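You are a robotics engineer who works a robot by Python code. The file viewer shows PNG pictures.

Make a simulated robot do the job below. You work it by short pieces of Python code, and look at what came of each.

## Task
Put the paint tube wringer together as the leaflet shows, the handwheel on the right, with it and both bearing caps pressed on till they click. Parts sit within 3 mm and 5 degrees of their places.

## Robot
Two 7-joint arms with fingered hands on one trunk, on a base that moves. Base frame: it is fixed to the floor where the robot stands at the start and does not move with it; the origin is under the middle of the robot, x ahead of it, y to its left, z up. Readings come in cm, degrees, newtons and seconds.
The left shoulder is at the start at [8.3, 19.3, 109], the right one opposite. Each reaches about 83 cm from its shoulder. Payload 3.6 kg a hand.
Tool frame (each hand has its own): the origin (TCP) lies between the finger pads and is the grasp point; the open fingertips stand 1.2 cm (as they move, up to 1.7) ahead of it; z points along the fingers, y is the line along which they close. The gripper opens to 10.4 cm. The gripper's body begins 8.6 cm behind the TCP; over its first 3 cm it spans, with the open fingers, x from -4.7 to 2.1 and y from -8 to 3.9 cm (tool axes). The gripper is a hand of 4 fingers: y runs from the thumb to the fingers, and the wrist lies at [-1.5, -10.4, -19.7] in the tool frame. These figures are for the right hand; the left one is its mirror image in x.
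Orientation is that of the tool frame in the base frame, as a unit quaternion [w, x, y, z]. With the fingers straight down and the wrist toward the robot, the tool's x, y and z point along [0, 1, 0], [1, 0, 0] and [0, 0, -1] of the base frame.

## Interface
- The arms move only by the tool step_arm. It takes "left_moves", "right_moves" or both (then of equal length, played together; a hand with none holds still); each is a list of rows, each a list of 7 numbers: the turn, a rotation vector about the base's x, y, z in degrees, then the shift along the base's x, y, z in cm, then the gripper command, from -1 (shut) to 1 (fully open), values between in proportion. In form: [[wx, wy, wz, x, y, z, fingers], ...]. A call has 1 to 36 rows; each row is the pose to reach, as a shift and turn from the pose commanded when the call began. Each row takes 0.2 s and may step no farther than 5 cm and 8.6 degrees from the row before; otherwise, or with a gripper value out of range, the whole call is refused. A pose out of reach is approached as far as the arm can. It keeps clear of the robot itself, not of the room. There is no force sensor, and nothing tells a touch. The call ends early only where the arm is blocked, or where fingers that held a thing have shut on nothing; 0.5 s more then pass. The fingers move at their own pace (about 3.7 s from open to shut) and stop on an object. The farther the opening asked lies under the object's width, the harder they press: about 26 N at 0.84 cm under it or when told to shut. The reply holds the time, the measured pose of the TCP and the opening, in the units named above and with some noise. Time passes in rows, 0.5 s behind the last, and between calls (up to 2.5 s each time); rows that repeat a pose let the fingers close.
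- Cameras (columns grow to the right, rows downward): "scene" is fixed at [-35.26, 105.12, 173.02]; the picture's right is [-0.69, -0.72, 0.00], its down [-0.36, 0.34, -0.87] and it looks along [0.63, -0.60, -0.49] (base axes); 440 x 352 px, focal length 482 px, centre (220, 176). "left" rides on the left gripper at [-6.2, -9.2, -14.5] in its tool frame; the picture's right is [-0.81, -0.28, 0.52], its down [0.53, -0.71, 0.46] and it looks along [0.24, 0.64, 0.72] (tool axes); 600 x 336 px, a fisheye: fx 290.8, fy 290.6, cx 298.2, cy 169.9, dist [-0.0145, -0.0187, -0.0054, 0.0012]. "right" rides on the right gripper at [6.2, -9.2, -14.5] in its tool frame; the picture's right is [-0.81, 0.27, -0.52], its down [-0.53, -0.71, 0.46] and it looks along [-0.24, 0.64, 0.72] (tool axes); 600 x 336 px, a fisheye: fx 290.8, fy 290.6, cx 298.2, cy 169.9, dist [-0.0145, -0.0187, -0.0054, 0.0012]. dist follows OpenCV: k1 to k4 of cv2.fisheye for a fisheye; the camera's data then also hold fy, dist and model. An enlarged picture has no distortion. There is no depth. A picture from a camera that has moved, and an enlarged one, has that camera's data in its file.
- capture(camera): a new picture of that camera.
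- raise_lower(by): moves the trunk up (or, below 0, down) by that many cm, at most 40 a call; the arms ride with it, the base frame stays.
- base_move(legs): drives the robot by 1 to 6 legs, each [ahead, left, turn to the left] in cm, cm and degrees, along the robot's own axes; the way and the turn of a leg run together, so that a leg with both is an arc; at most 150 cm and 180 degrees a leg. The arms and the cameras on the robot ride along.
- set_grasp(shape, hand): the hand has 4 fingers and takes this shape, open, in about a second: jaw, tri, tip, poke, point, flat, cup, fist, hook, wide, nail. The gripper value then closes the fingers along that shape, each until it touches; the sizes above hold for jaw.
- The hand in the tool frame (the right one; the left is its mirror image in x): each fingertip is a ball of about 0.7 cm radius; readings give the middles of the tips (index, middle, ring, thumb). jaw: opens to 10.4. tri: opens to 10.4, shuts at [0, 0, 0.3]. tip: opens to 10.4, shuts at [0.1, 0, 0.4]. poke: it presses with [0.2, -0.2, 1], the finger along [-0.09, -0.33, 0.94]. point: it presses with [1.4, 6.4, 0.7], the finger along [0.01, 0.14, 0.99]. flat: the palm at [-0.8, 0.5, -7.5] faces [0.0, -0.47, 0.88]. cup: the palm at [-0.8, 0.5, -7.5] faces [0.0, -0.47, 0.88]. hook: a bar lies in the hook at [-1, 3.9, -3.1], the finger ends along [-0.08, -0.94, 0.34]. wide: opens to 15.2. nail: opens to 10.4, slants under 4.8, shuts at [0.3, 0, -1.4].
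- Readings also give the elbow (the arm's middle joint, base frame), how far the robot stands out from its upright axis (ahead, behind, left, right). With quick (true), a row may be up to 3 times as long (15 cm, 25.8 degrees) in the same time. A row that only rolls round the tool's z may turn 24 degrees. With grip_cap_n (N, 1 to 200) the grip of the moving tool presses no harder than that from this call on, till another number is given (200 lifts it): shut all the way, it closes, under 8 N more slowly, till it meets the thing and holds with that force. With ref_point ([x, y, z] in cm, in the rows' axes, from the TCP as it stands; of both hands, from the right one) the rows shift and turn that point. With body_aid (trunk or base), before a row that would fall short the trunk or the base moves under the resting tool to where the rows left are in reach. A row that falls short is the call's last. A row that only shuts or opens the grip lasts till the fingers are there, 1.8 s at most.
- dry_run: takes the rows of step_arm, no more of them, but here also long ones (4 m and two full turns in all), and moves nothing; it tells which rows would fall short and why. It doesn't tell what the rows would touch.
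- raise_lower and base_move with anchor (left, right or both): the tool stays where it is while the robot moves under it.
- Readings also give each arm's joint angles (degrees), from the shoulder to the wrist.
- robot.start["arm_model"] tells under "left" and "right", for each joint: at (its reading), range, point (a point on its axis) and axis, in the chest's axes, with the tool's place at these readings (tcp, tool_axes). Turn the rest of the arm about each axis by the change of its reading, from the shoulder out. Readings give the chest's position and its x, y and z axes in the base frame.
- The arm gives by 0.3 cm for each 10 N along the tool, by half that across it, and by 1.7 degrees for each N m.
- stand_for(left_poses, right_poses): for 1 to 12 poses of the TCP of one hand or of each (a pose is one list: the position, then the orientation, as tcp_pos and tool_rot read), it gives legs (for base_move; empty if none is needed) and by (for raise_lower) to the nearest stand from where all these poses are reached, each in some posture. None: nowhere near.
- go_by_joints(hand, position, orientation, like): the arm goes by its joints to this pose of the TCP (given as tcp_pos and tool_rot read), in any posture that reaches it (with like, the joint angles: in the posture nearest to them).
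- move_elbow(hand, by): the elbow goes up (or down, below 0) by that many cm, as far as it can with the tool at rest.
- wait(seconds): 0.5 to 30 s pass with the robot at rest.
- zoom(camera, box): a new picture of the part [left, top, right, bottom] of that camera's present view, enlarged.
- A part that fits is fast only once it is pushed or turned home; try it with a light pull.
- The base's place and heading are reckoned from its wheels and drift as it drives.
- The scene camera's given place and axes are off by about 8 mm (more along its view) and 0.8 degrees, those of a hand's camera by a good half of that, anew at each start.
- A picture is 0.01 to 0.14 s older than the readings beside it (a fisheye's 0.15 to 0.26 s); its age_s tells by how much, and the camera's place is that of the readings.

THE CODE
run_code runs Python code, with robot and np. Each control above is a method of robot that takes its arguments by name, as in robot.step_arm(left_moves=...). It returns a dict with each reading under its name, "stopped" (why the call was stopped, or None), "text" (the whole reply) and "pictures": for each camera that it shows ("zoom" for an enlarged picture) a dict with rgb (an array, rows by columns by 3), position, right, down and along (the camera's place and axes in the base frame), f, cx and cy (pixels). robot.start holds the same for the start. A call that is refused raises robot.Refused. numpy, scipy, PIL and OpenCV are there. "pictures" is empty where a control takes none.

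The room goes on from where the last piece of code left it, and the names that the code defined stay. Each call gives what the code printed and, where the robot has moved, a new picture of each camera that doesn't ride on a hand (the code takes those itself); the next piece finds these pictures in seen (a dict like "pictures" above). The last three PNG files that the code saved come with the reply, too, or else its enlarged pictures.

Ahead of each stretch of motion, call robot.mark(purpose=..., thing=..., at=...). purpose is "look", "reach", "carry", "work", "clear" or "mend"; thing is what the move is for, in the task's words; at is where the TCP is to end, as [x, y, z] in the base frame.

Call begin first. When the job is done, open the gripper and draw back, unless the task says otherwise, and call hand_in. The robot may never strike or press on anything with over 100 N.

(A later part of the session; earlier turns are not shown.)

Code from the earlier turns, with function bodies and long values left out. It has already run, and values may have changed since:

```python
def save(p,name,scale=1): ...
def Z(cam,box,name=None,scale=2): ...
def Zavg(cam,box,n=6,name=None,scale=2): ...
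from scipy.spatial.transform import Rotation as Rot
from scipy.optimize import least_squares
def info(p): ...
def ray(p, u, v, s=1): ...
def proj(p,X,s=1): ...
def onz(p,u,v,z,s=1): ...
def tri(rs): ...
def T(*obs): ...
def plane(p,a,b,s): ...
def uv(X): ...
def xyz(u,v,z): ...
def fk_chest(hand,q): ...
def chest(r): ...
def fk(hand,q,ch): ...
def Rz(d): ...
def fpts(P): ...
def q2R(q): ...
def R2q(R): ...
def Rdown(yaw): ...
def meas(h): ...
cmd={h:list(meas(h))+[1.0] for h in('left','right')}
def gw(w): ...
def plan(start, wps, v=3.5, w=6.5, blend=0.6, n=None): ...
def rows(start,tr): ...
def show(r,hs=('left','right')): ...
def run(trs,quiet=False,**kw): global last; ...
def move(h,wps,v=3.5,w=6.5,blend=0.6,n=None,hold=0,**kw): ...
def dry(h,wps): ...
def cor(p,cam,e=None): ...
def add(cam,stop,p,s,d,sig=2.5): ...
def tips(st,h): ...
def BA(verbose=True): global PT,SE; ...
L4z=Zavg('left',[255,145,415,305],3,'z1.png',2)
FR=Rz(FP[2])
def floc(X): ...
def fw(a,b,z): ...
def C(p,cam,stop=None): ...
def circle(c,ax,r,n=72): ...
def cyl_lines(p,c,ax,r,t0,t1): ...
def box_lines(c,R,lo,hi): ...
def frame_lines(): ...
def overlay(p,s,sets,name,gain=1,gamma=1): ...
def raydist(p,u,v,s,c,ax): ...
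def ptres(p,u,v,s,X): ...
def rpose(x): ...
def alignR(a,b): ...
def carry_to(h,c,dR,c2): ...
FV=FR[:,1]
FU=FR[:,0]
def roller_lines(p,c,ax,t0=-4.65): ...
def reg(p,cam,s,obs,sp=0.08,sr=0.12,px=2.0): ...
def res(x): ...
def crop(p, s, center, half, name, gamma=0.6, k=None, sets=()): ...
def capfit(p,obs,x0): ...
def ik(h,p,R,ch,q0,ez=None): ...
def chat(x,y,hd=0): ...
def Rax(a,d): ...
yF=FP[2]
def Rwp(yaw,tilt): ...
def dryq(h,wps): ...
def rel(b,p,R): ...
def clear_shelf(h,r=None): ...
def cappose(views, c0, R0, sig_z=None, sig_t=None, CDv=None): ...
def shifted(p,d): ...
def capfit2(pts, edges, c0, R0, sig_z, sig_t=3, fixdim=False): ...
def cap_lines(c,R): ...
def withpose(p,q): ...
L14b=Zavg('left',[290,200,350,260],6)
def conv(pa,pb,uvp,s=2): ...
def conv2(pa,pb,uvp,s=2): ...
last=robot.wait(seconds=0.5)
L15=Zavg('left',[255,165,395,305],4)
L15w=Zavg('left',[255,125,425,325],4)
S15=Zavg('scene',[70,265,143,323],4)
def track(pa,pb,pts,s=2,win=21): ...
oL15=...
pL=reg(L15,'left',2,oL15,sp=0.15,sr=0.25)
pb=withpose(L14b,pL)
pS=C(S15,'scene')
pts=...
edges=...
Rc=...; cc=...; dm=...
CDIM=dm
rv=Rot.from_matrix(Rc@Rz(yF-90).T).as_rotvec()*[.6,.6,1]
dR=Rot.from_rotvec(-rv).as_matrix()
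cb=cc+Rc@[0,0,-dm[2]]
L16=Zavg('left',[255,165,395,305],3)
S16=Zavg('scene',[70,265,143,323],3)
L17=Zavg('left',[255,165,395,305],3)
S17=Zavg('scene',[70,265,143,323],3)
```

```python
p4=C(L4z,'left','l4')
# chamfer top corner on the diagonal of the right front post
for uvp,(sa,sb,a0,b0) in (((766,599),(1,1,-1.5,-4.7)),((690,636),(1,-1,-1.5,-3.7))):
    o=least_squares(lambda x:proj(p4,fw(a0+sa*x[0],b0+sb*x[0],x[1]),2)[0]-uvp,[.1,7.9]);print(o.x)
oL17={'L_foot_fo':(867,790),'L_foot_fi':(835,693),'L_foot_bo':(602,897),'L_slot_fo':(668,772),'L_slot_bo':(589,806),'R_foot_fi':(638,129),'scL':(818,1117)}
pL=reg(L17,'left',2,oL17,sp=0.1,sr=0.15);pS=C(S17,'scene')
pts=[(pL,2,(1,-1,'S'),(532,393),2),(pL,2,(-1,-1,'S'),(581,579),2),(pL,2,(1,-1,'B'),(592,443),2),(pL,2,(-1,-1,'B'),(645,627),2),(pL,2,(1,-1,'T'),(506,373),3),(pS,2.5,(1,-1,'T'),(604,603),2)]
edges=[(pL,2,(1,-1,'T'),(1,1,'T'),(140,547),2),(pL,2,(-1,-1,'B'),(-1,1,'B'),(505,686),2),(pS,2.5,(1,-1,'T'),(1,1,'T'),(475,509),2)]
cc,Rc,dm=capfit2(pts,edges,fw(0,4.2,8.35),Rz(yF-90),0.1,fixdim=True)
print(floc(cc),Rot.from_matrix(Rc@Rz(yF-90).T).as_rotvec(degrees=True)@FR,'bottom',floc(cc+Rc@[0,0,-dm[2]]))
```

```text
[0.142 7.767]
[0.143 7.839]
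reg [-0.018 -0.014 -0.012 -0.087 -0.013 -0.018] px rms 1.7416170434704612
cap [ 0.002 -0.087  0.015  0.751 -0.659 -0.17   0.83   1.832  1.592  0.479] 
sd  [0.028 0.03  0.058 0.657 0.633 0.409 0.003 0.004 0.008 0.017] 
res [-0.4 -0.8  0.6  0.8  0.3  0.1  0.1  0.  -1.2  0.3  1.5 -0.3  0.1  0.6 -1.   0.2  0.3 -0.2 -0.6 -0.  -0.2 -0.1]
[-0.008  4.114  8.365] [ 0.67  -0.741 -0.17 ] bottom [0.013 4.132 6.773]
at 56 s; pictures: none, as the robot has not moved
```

```python
zc_neutral=cmd['left'][0][2]+0.45
r=move('left',[(cmd['left'][0]+[0,0,-0.45]+0.1*FV+0.12*FU,None,None)],v=0.3,hold=1)
L18=Zavg('left',[255,165,395,305],3);S18=Zavg('scene',[70,265,143,323],3)
print(track(L17,L18,[(506,376),(565,567),(640,622)]))
oL18=dict(zip(oL17,map(tuple,track(L17,L18,list(oL17.values())))));print(oL18)
print(track(S17,S18,[(604,606),(645,510)],2.5))
overlay(C(L18,'left'),2,[],'z1.png',gamma=.7,gain=1.3);overlay(C(S18,'scene'),2.5,[(cap_lines(fw(0,4.2,8.3),Rz(yF-90)),'red')],'z2.png',gamma=.7)
```

```text
t 57.1 stopped: None chest [19.77, 27.1, 110.13] base [13.81, 27.08, -0.2]
left tcp [48.88 65.82 86.18] uv [56.225 59.668 86.18 ] err [-0.294 -0.204  0.763] rerr [-0.478 -0.139 -0.383] w 0.86
  q [-29.0, 79.6, 60.0, 105.7, 122.4, -78.4, -75.9] elbow uv [ 28.761  74.695 106.5  ] tips [[-0.87, 1.0, 0.44], [0.78, 1.24, 0.32], [2.48, -0.5, -6.65], [0.05, -1.39, 0.3]]
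[[507.247 376.566]
 [567.659 567.541]
 [642.057 621.885]]
{'L_foot_fo': (np.float32(868.87494), np.float32(793.1056)), 'L_foot_fi': (np.float32(835.58826), np.float32(694.0597)), 'L_foot_bo': (np.float32(600.9563), np.float32(900.8976)), 'L_slot_fo': (np.float32(669.1895), np.float32(774.47675)), 'L_slot_bo': (np.float32(589.94635), np.float32(808.8464)), 'R_foot_fi': (np.float32(638.36053), np.float32(132.49483)), 'scL': (np.float32(820.4754), np.float32(1121.3213))}
[[602.881 601.302]
 [646.947 511.953]]
at 57 s; pictures: scene, z1.png, z2.png
```

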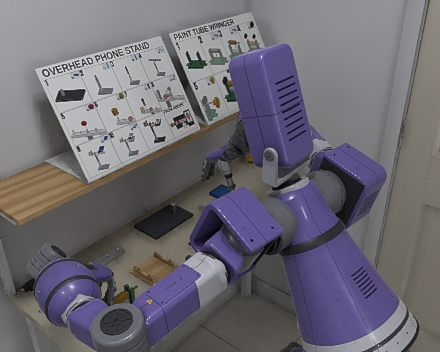

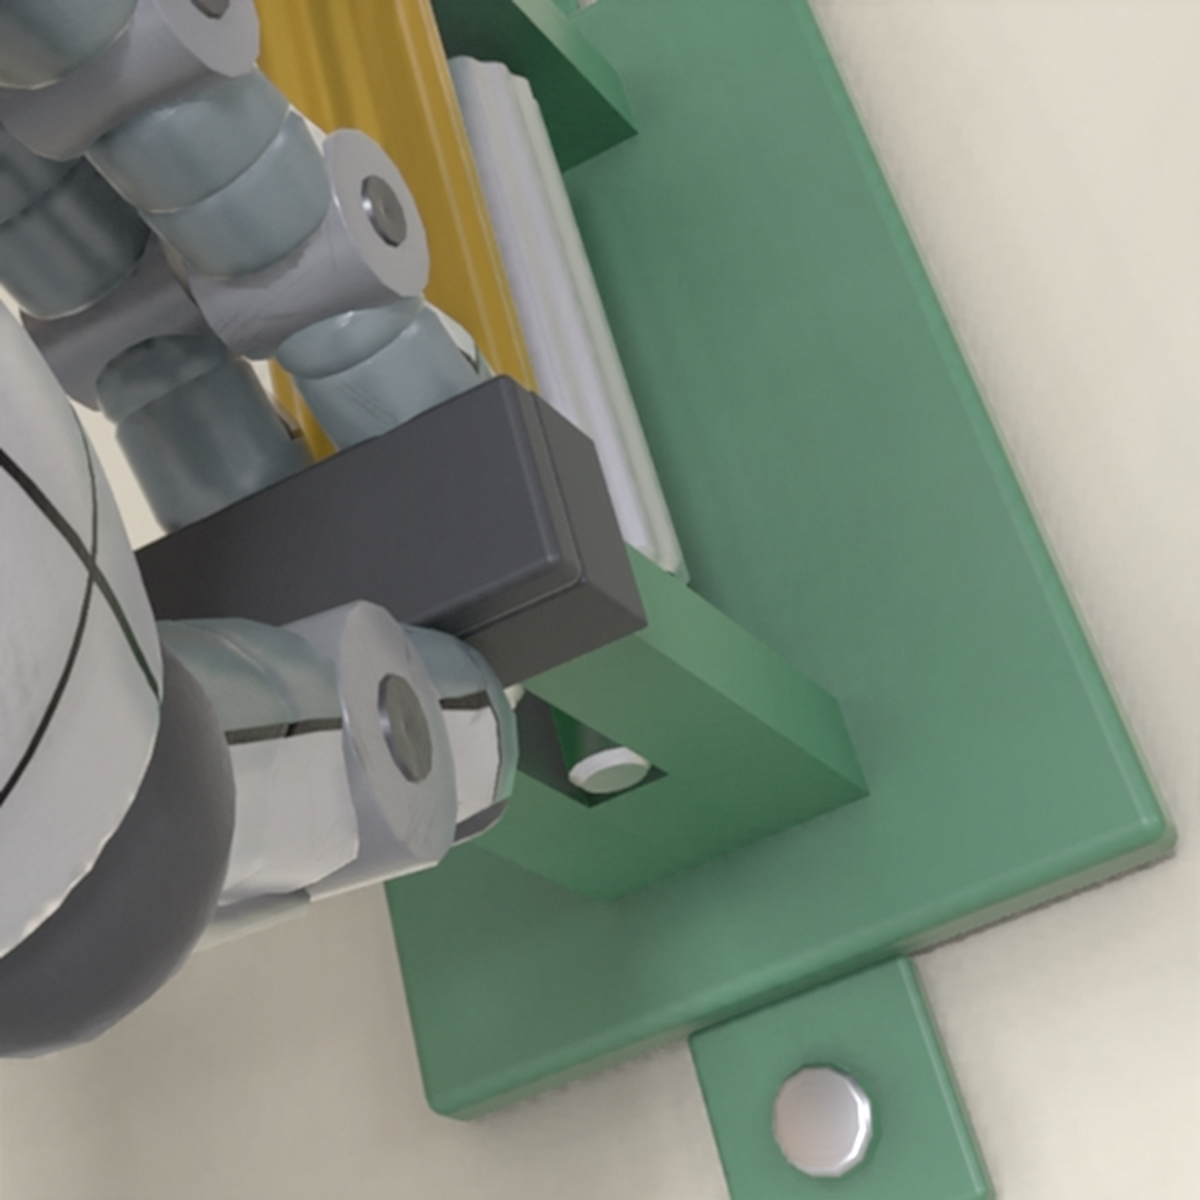

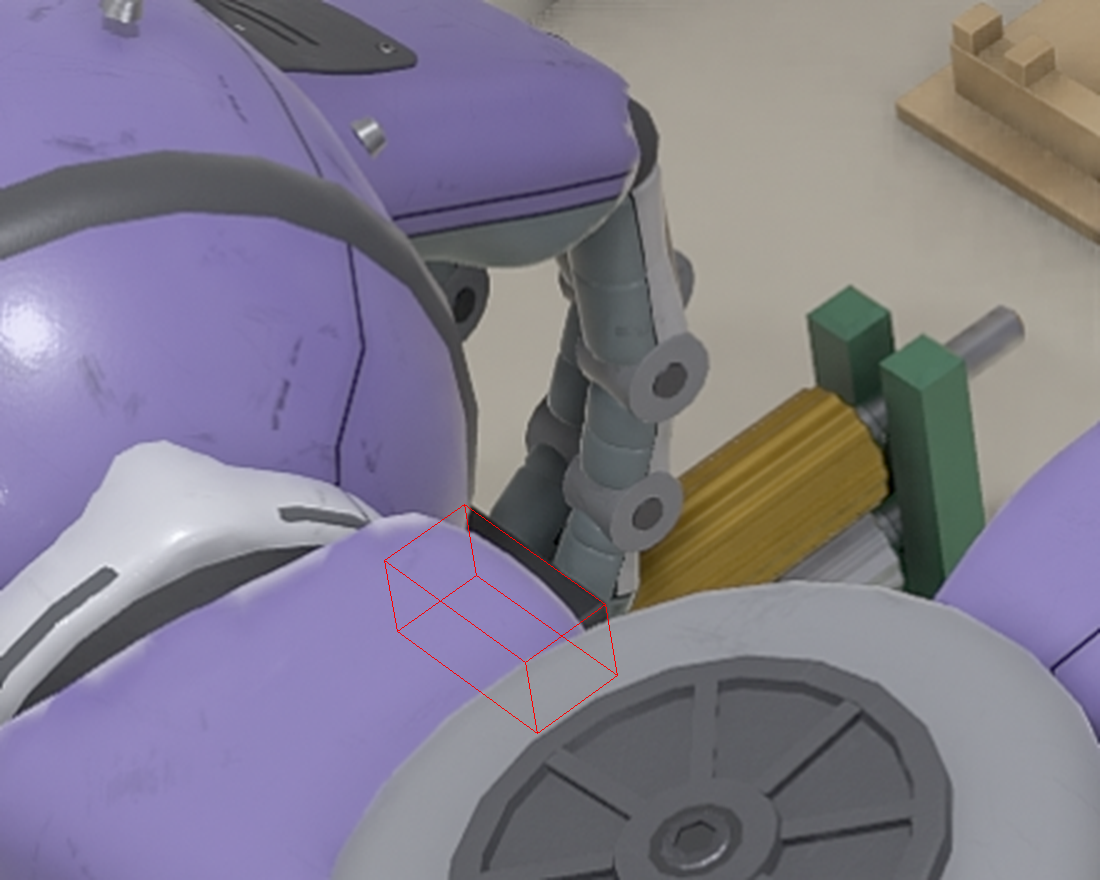

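```python
pn=np.array(last['left_tcp_pos'])+[0.04,0.02,0.07]
r=move('left',[(pn+[0,0,0.35],None,None)],v=0.4,hold=1)
L19=Zavg('left',[255,165,395,305],3);S19=Zavg('scene',[70,265,143,323],3)
print(track(L18,L19,[(507,376),(567,567),(642,622)]))
print(track(L18,L19,list(oL18.values()))-np.array(list(oL18.values())))
overlay(C(L19,'left'),2,[],'z1.png',gamma=.7,gain=1.3);overlay(C(S19,'scene'),2.5,[(cap_lines(fw(0,4.2,8.3),Rz(yF-90)),'red')],'z2.png',gamma=.7)
```

```text
t 58.7 stopped: None chest [20.06, 27.31, 110.08] base [13.82, 27.08, -0.2]
left tcp [49.   66.   86.55] uv [56.366 59.832 86.55 ] err [ 0.08  0.16 -0.05] rerr [ 0.003 -0.315 -0.041] w 0.86
  q [-28.4, 79.0, 60.7, 106.7, 121.4, -79.0, -74.6] elbow uv [ 28.427  74.855 106.06 ] tips [[-0.88, 1.07, 0.4], [0.78, 1.24, 0.32], [2.48, -0.5, -6.65], [0.05, -1.39, 0.3]]
[[501.77  375.134]
 [560.402 566.263]
 [636.275 621.464]]
[[   0.726   -9.096]
 [  27.83    57.48 ]
 [ 717.662 -218.035]
 [   6.428   -7.541]
 [   6.695   -7.857]
 [   4.16    -6.256]
 [   2.765  -14.591]]
at 59 s; pictures: scene, z1.png, z2.png
```

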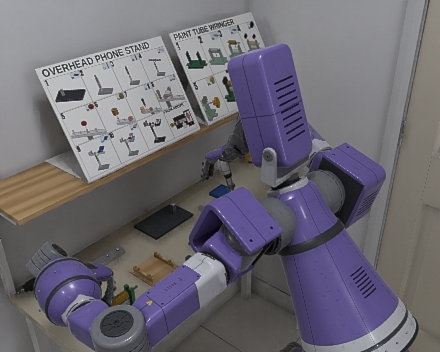

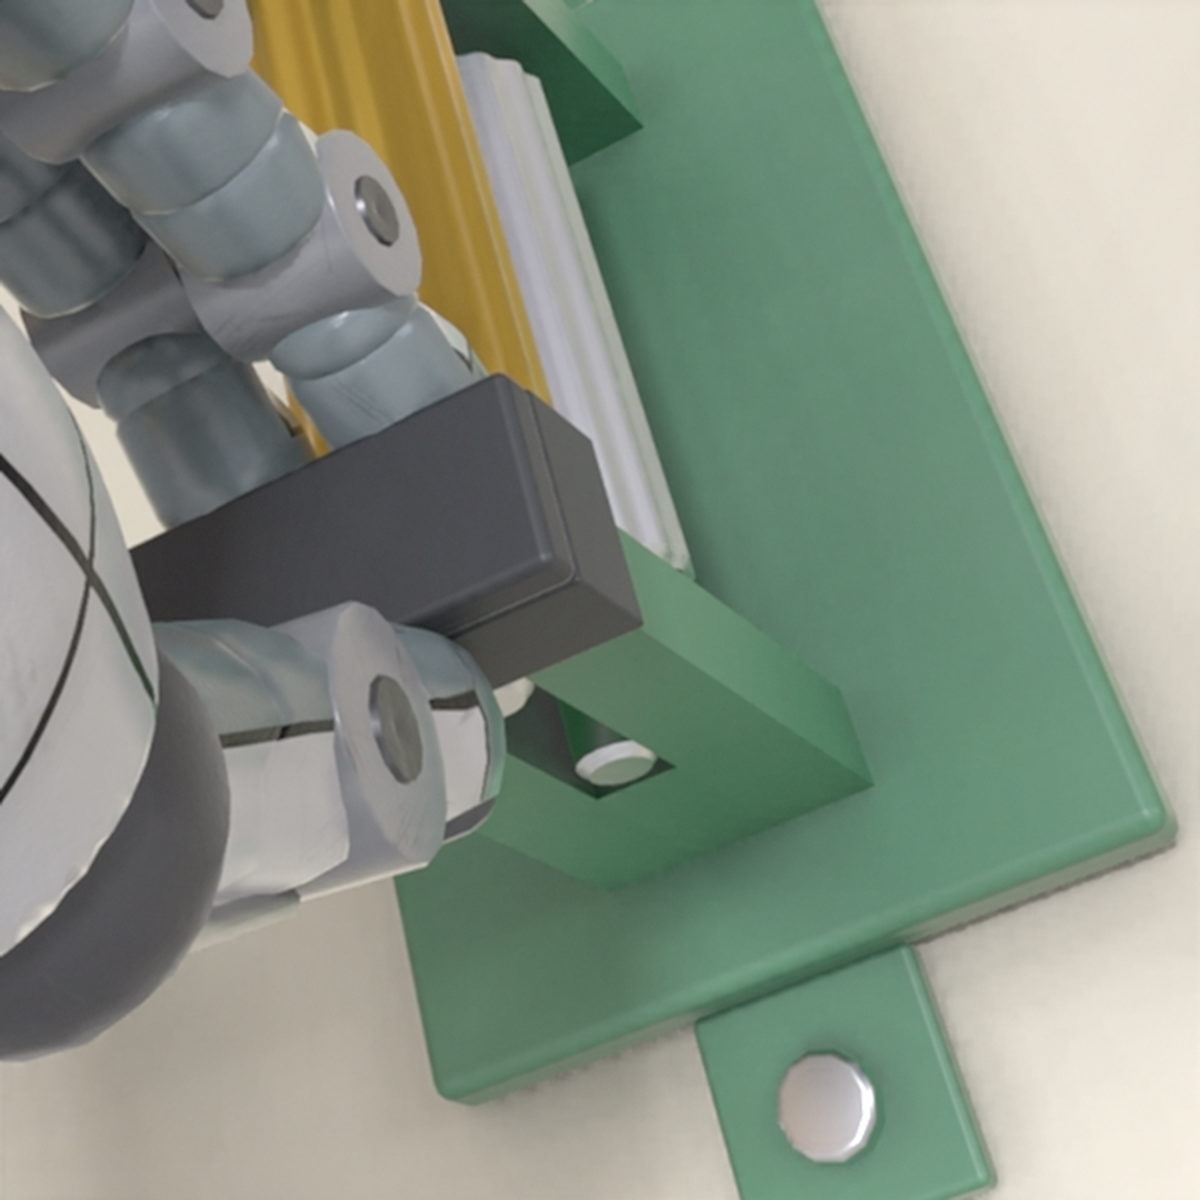

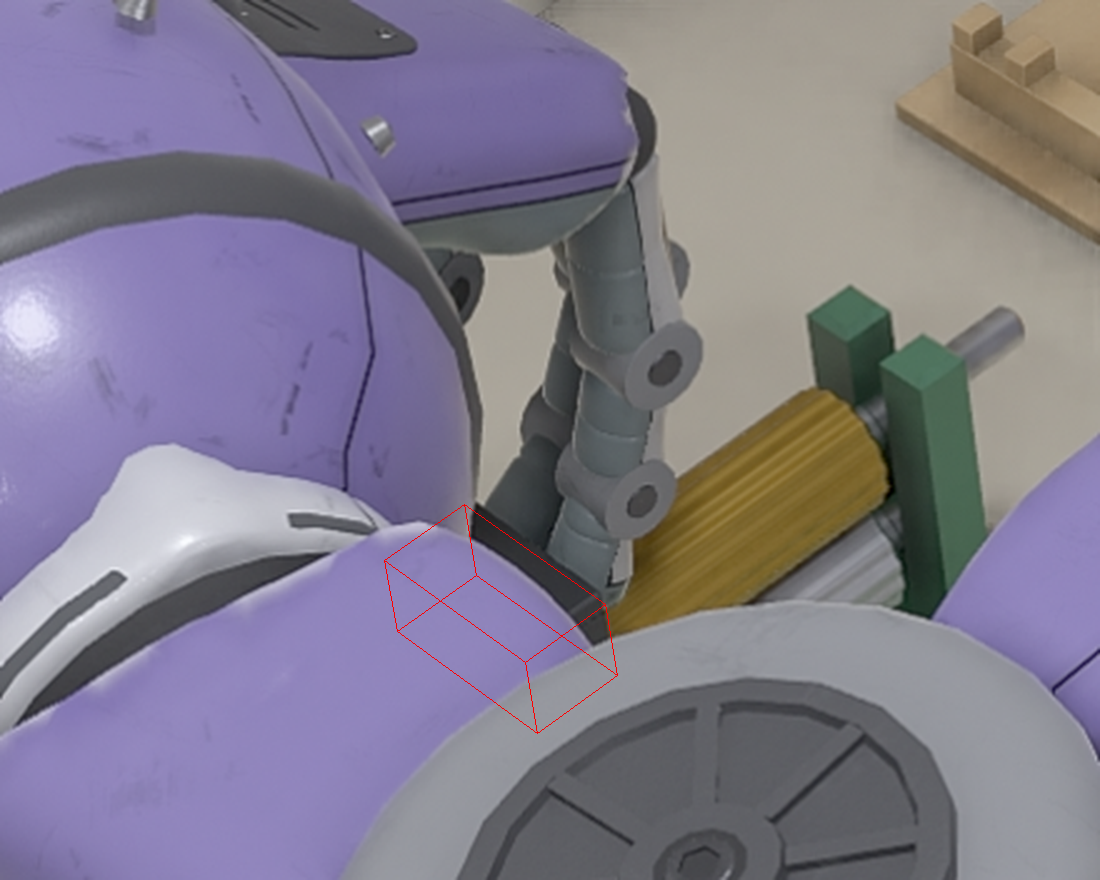

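```python
DL=np.array([-0.05,0.04,0.0])  # command minus world for left near the frame
Rq=Rdown(yF-90)
robot.mark(purpose='work',thing='bearing cap',at=[float(a) for a in fw(0,6.1,9.3)])
p0=cmd['left'][0];R0_=cmd['left'][1]
tr=[(p0+[0.05,0.05,-0.25],R0_,-1),(p0+[0.05,0.05,-0.25],R0_,gw(2.3))]
tr+=plan(tr[-1],[(fw(0,4.15,10.0)+DL,None,None),(fw(0,6.1,10.1)+DL,Rq,None),(fw(0,6.1,9.85)+DL,Rq,None)],v=1.0,w=4,blend=0.3)
r=run({'left':tr+[tr[-1]]})
print(floc(tips(last,'left')))
L20=Zavg('left',[255,155,395,295],3);S20=Zavg('scene',[70,265,143,323],3)
overlay(C(L20,'left'),2,[(cap_lines(fw(0,4.2,8.3),Rz(yF-90)),'red')],'z1.png',gamma=.7,gain=1.3);overlay(C(S20,'scene'),2.5,[(cap_lines(fw(0,4.2,8.3),Rz(yF-90)),'red')],'z2.png',gamma=.7)
```

```text
t 61.5 stopped: None chest [20.06, 27.3, 110.08] base [13.81, 27.08, -0.2]
left tcp [48.74 68.04 87.89] uv [56.345 61.889 87.89 ] err [-0.077  0.058 -0.03 ] rerr [-0.323 -0.363 -0.102] w 2.42
  q [-26.6, 80.2, 61.7, 102.4, 122.2, -85.6, -80.2] elbow uv [ 29.154  74.699 106.62 ] tips [[-0.84, 1.92, 0.4], [0.79, 1.94, 0.36], [2.53, -0.72, -5.44], [-0.02, -1.9, 0.35]]
[[-0.956  4.291  9.427]
 [ 0.674  4.268  9.477]
 [ 2.386  6.962 15.27 ]
 [-0.13   8.109  9.458]]
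at 62 s; pictures: scene, z1.png, z2.png
```

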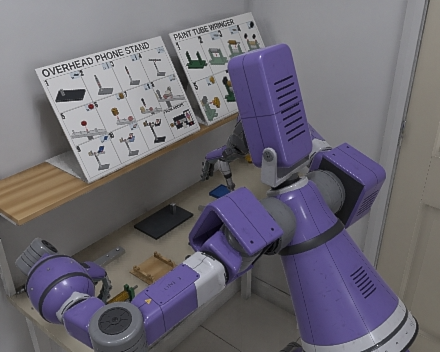

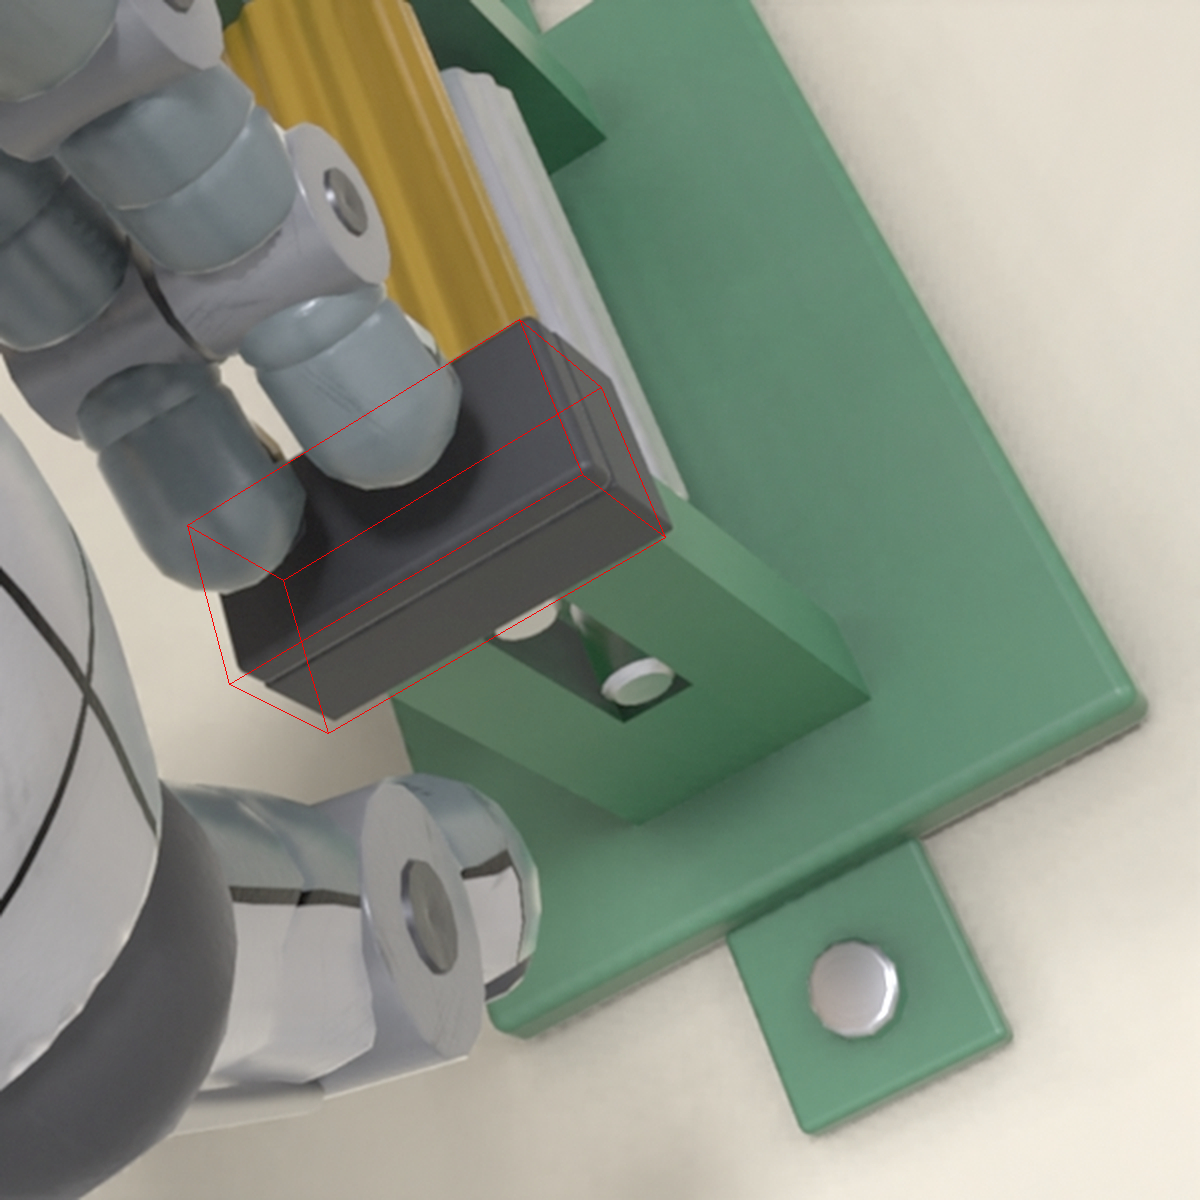

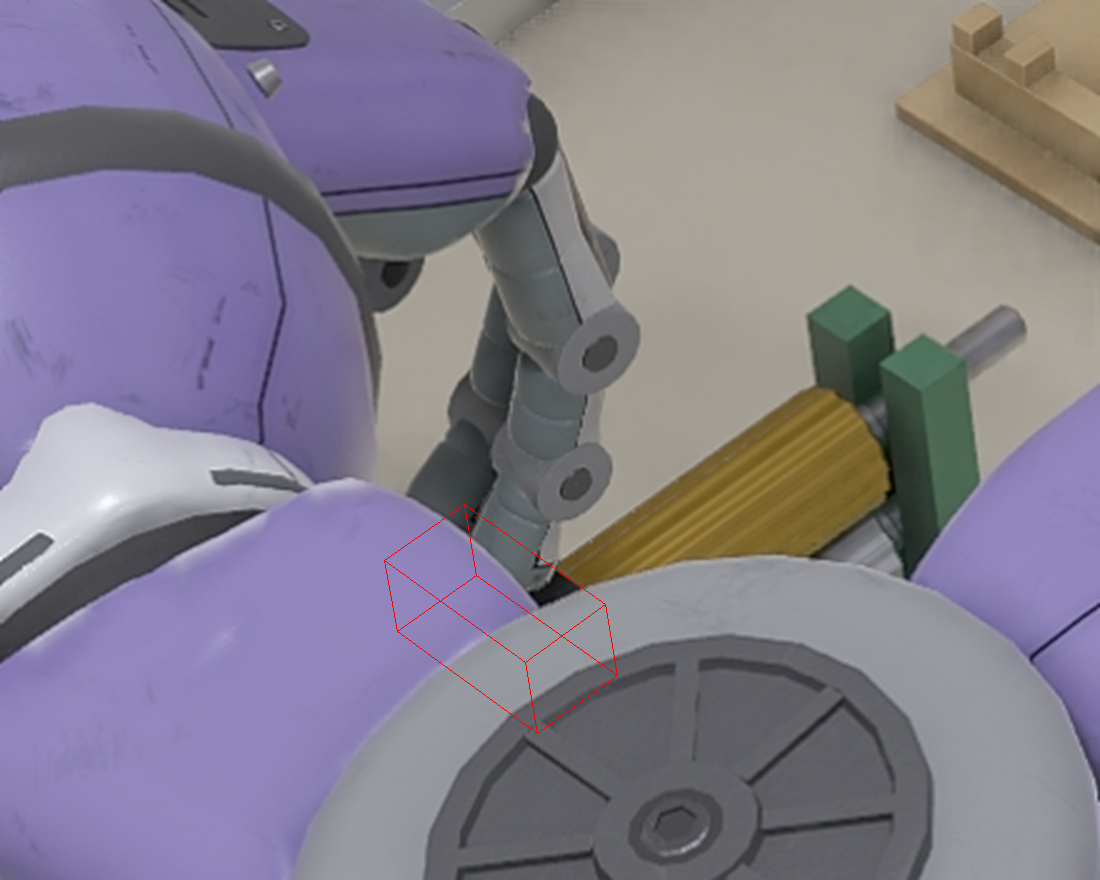

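```python
oL20={'L_foot_fo':(871,698),'L_foot_fi':(829,611),'L_foot_bo':(636,825),'L_slot_fo':(694,685),'L_slot_bo':(623,723),'R_foot_fi':(607,138),'scL':(851,988)}
r=move('left',[(fw(0.1,6.1,9.45)+DL,None,None),(fw(0.3,6.2,8.55)+DL,None,None)],v=0.35,blend=0.2,hold=1)
print(floc(tips(last,'left')))
L21=Zavg('left',[255,155,395,295],3)
overlay(C(L21,'left'),2,[],'z1.png',gamma=.7,gain=1.3)
```

```text
t 63.4 stopped: None chest [19.98, 27.05, 110.11] base [13.81, 27.08, -0.2]
left tcp [49.07 67.85 87.52] uv [56.651 61.662 87.52 ] err [-0.034 -0.267  0.9  ] rerr [-1.131 -0.295 -0.217] w 2.28
  q [-26.8, 81.0, 60.3, 101.2, 123.3, -84.6, -81.7] elbow uv [ 29.532  74.826 106.62 ] tips [[-0.79, 1.74, 0.35], [0.92, 1.89, 0.39], [2.53, -0.72, -5.44], [-0.02, -1.9, 0.35]]
[[-0.605  4.241  9.133]
 [ 1.105  4.084  9.101]
 [ 2.708  6.805 14.882]
 [ 0.179  7.877  9.062]]
at 63 s; pictures: scene, z1.png
```

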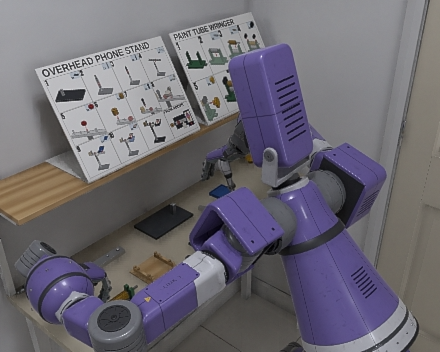

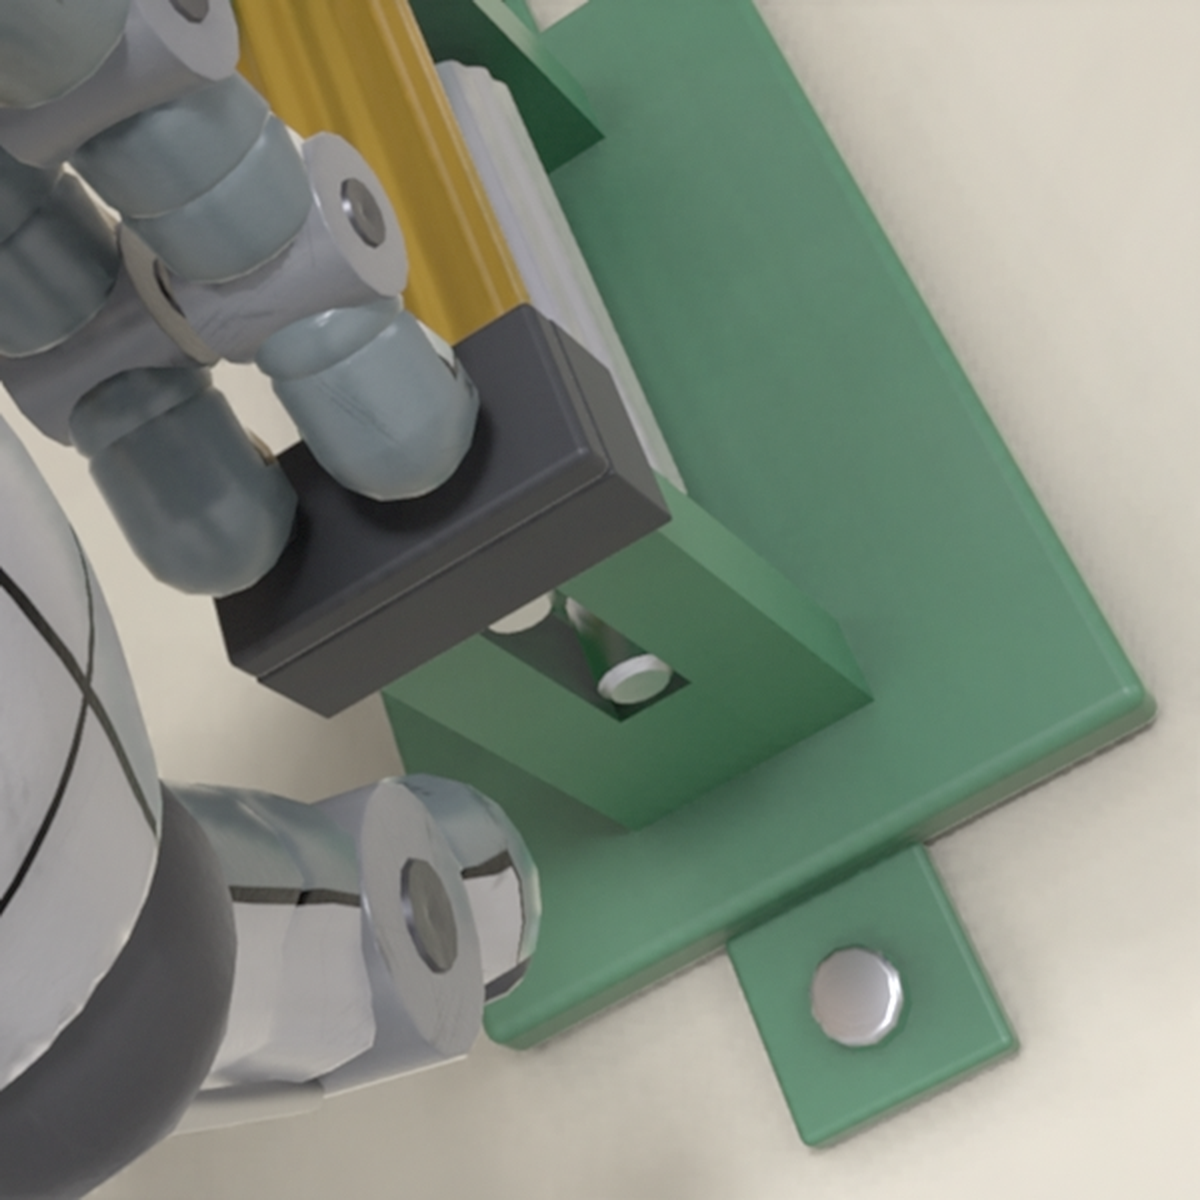

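```python
r=move('left',[(cmd['left'][0]+[0,0,-0.4]+0.1*FV,None,None)],v=0.35)
print(floc(tips(last,'left')))
L22=Zavg('left',[255,155,395,295],3);overlay(C(L22,'left'),2,[],'z1.png',gamma=.7,gain=1.3)
Rg=Rdown(yF-90+4)
tr=plan(cmd['left'],[(fw(0.05,6.1,9.9)+DL,None,None),(fw(0.05,4.1,9.9)+DL,Rg,None),(fw(0.05,4.1,8.33)+DL,None,None)],v=1.0,w=4,blend=0.25)
tr+=[(tr[-1][0],tr[-1][1],-1)]*2
r=run({'left':tr},grip_cap_n=15)
L23=Zavg('left',[255,165,395,305],3);z23=last['left_tcp_pos'][2]
r=move('left',[(cmd['left'][0]+[0,0,0.3],None,None)],v=0.3,hold=1)
L24=Zavg('left',[255,165,395,305],3);print('rise',last['left_tcp_pos'][2]-z23)
overlay(L23,2,[],'z2.png',gamma=.7,gain=1.3);overlay(L24,2,[],'z3.png',gamma=.7,gain=1.3)
```

```text
t 64.3 stopped: None chest [19.93, 27.01, 110.12] base [13.81, 27.08, -0.2]
left tcp [49.07 67.88 87.51] uv [56.654 61.691 87.51 ] err [-0.022 -0.336  1.29 ] rerr [-1.36  -0.309 -0.331] w 2.28
  q [-26.7, 81.1, 60.0, 100.6, 123.8, -84.7, -82.3] elbow uv [ 29.532  74.826 106.62 ] tips [[-0.79, 1.74, 0.35], [0.92, 1.89, 0.39], [2.53, -0.72, -5.44], [-0.02, -1.9, 0.35]]
[[-0.605  4.271  9.13 ]
 [ 1.104  4.11   9.098]
 [ 2.715  6.851 14.868]
 [ 0.186  7.906  9.044]]
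t 67.9 stopped: None chest [20.03, 27.24, 110.1] base [13.82, 27.08, -0.2]
left tcp [49.18 65.98 86.29] uv [56.542 59.792 86.29 ] err [ 0.082 -0.022 -0.11 ] rerr [-0.093 -0.239  0.029] w 1.21
  q [-30.6, 79.8, 62.3, 106.7, 121.0, -78.5, -75.6] elbow uv [ 28.397  74.425 106.58 ] tips [[-0.94, 1.25, 0.4], [0.75, 1.4, 0.41], [2.43, -0.7, -6.19], [0.06, -1.25, 0.38]]
t 68.8 stopped: None chest [20.05, 27.26, 110.09] base [13.82, 27.08, -0.2]
left tcp [49.22 66.13 86.41] uv [56.599 59.936 86.41 ] err [ 0.122  0.128 -0.29 ] rerr [-0.093 -0.239  0.029] w 1.21
  q [-30.5, 79.7, 62.4, 106.7, 120.9, -78.7, -75.5] elbow uv [ 28.397  74.425 106.58 ] tips [[-0.91, 1.36, 0.39], [0.75, 1.4, 0.41], [2.51, -0.41, -6.53], [0.06, -1.25, 0.38]]
rise 0.11999999999999034
at 69 s; pictures: scene, z1.png, z2.png, z3.png
```

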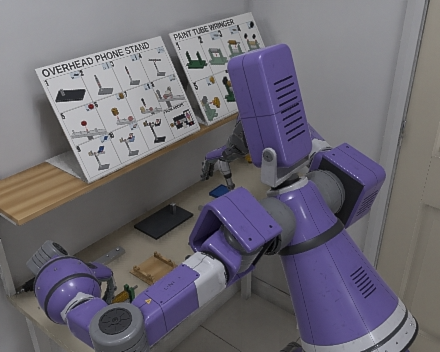

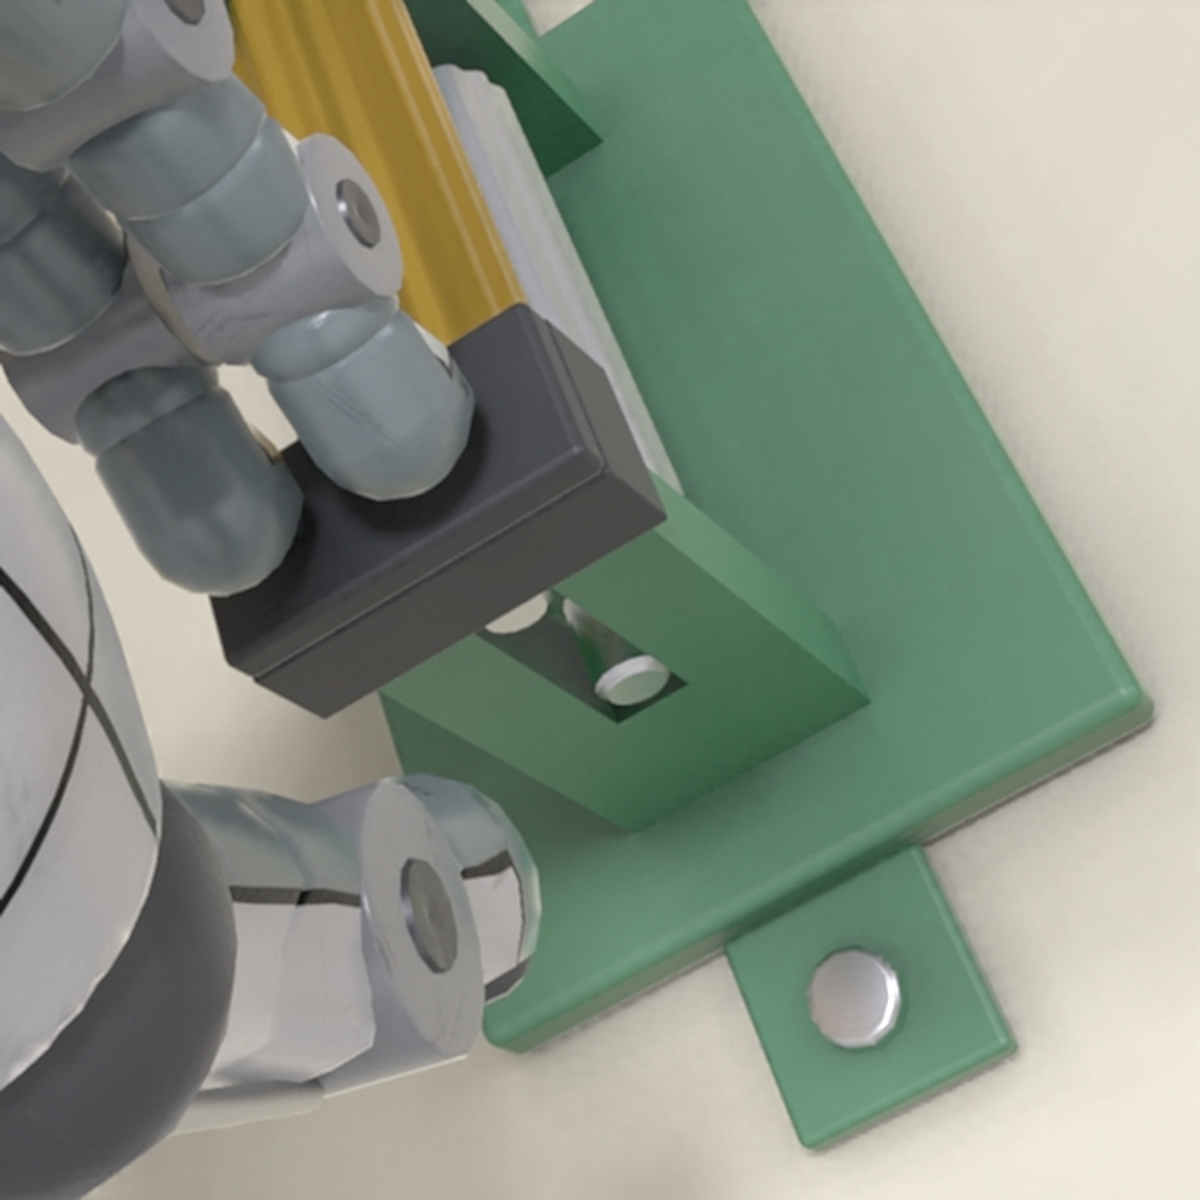

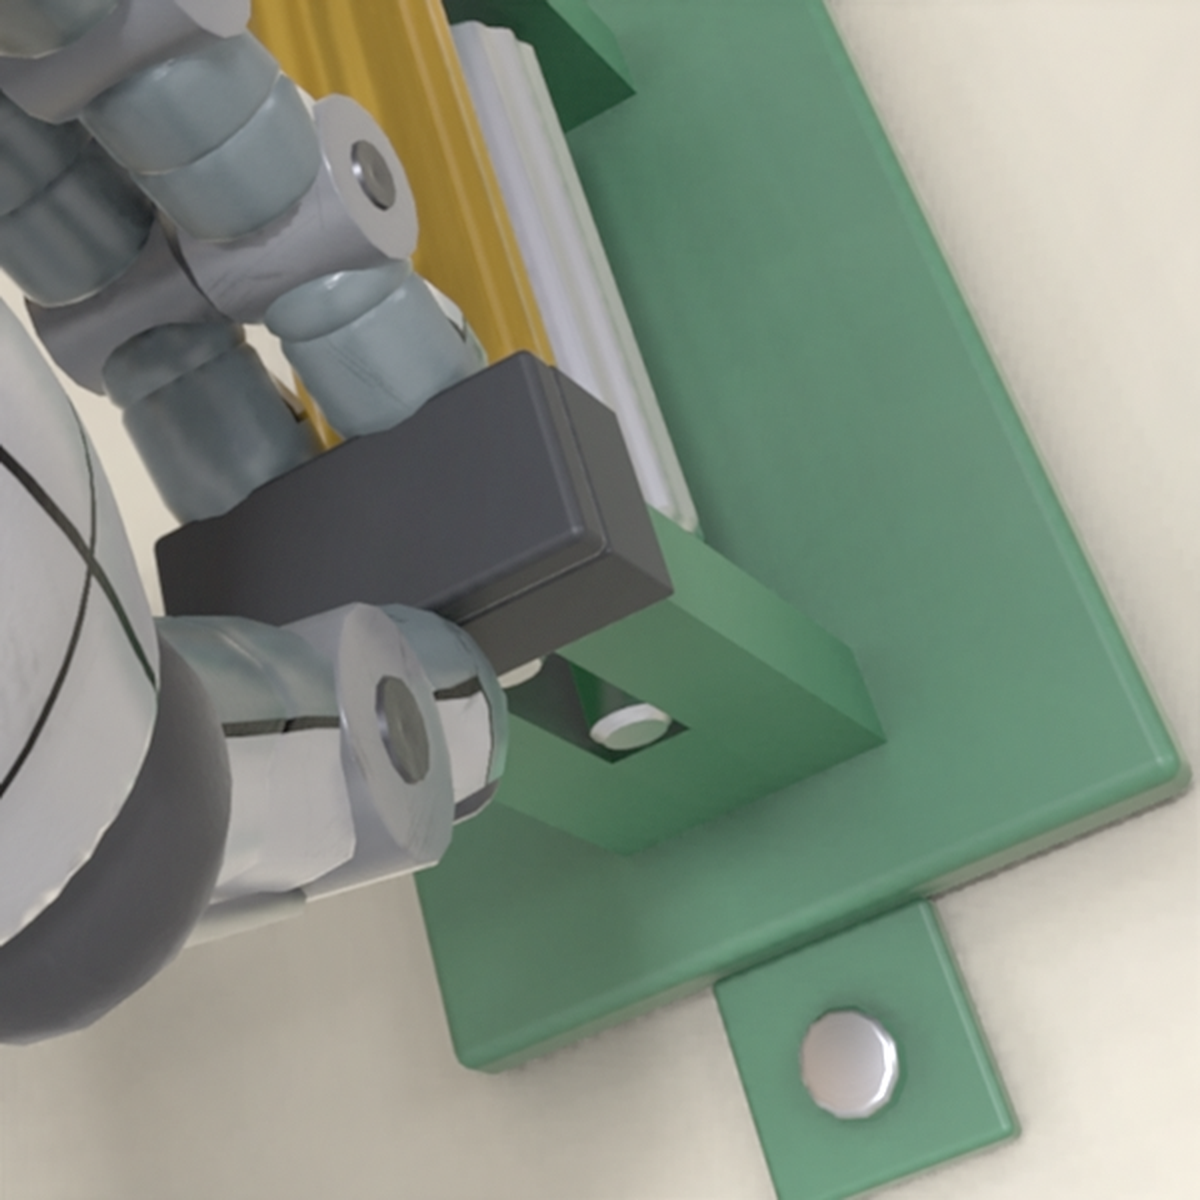

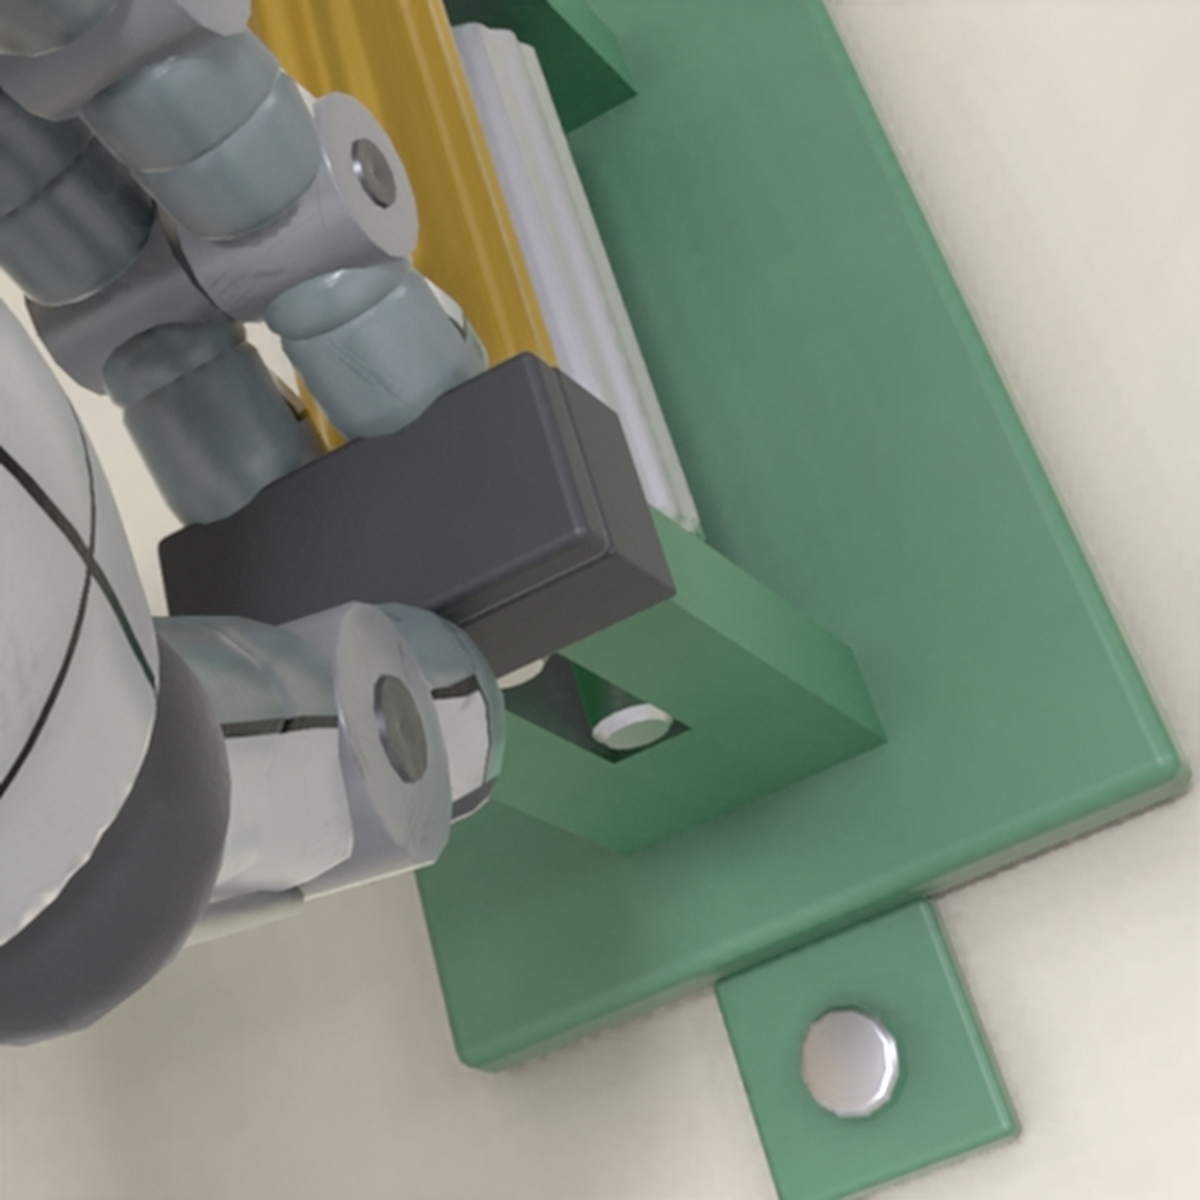

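```python
pk=xyz(55,68,92)
robot.mark(purpose='clear',thing='bearing cap',at=[float(a) for a in pk])
p0=cmd['left'][0]
tr=[(p0+[0,0,-0.2],cmd['left'][1],gw(3.0))]
tr+=plan(tr[0],[(p0+[0,0,2.6],None,None),(pk,Rdown(-60),None)],v=2.5,blend=0.4)
run({'left':tr})
ch=chest(last);q0=np.array(last['right_joint angles'])
c2=np.array([54.23,-15.6,79.65])
for ez in(108,114,120):
    q1,e,pts=ik('right',c2+[0,0,7],Rdown(-42),ch,np.array([120,85,-90,125,45,-65,90.]),ez);print(q1.round(0),e,uv(pts[3]))
    for t in np.linspace(0,1,9):
        p,R,pts=fk('right',q0+(q1-q0)*t,ch);print('   ',uv(p).round(0),uv(pts[5]).round(0),uv(pts[3]).round(0))
```

```text
t 71.1 stopped: None chest [19.99, 27.16, 110.0] base [13.82, 27.08, -0.2]
left tcp [46.78 73.95 91.87] uv [55.088 67.987 91.87 ] err [ 0.089 -0.002 -0.13 ] rerr [0.111 0.03  0.018] w 3.06
  q [-28.3, 70.8, 76.2, 100.6, 117.3, -89.2, -64.0] elbow uv [ 24.541  74.425 104.82 ] tips [[-0.84, 2.11, 0.46], [0.88, 2.16, 0.4], [2.54, -0.68, -5.63], [0.01, -2.22, 0.28]]
[ 131.   98. -103.  132.   49.  -79.   80.] 1.8089904522551e-05 [ 17.111 -25.552 108.034]
    [ 52.  20. 104.] [ 41.  20. 124.] [ 50.  -7. 118.]
    [ 46.  24. 101.] [ 44.  17. 122.] [ 48. -12. 117.]
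    [ 43.  28. 105.] [ 47.  13. 121.] [ 45. -16. 115.]
    [ 47.  29. 111.] [ 49.   8. 119.] [ 41. -19. 114.]
    [ 56.  25. 116.] [ 50.   3. 117.] [ 37. -22. 113.]
    [ 66.  14. 115.] [ 50.  -2. 115.] [ 32. -24. 111.]
    [ 70.  -1. 108.] [ 49.  -6. 112.] [ 27. -26. 110.]
    [ 65. -14.  97.] [ 47. -11. 109.] [ 22. -26. 109.]
    [ 52. -22.  87.] [ 44. -15. 106.] [ 17. -26. 108.]
[ 66. 102. -44. 132.  52. -70.  89.] 0.0002547611508596035 [ 18.039 -25.297 113.938]
    [ 52.  20. 104.] [ 41.  20. 124.] [ 50.  -7. 118.]
    [ 46.  24. 102.] [ 45.  15. 122.] [ 48. -12. 113.]
    [ 43.  28. 107.] [ 48.  10. 120.] [ 45. -16. 109.]
    [ 47.  27. 113.] [ 50.   5. 117.] [ 41. -20. 106.]
    [ 57.  22. 116.] [ 50.   0. 113.] [ 35. -23. 104.]
    [ 65.  11. 112.] [ 50.  -4. 110.] [ 30. -25. 104.]
    [ 69.  -1. 103.] [ 48.  -9. 108.] [ 25. -26. 106.]
    [ 64. -13.  93.] [ 46. -12. 107.] [ 21. -26. 110.]
    [ 52. -22.  87.] [ 44. -15. 106.] [ 18. -25. 114.]
[ 41. 113. -27. 132.  53. -59.  98.] 0.00023225056321550845 [ 20.053 -23.903 119.964]
    [ 52.  20. 104.] [ 41.  20. 124.] [ 50.  -7. 118.]
    [ 46.  24. 102.] [ 46.  14. 122.] [ 48. -13. 112.]
    [ 44.  26. 106.] [ 49.   8. 119.] [ 44. -17. 107.]
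    [ 48.  25. 111.] [ 50.   3. 115.] [ 38. -21. 103.]
    [ 57.  18. 113.] [ 50.  -3. 111.] [ 32. -24. 103.]
    [ 64.   8. 108.] [ 48.  -8. 108.] [ 26. -26. 105.]
    [ 66.  -3. 100.] [ 46. -11. 107.] [ 22. -26. 109.]
    [ 61. -14.  91.] [ 45. -14. 106.] [ 20. -25. 114.]
    [ 52. -22.  87.] [ 44. -15. 106.] [ 20. -24. 120.]
at 71 s; pictures: scene
```

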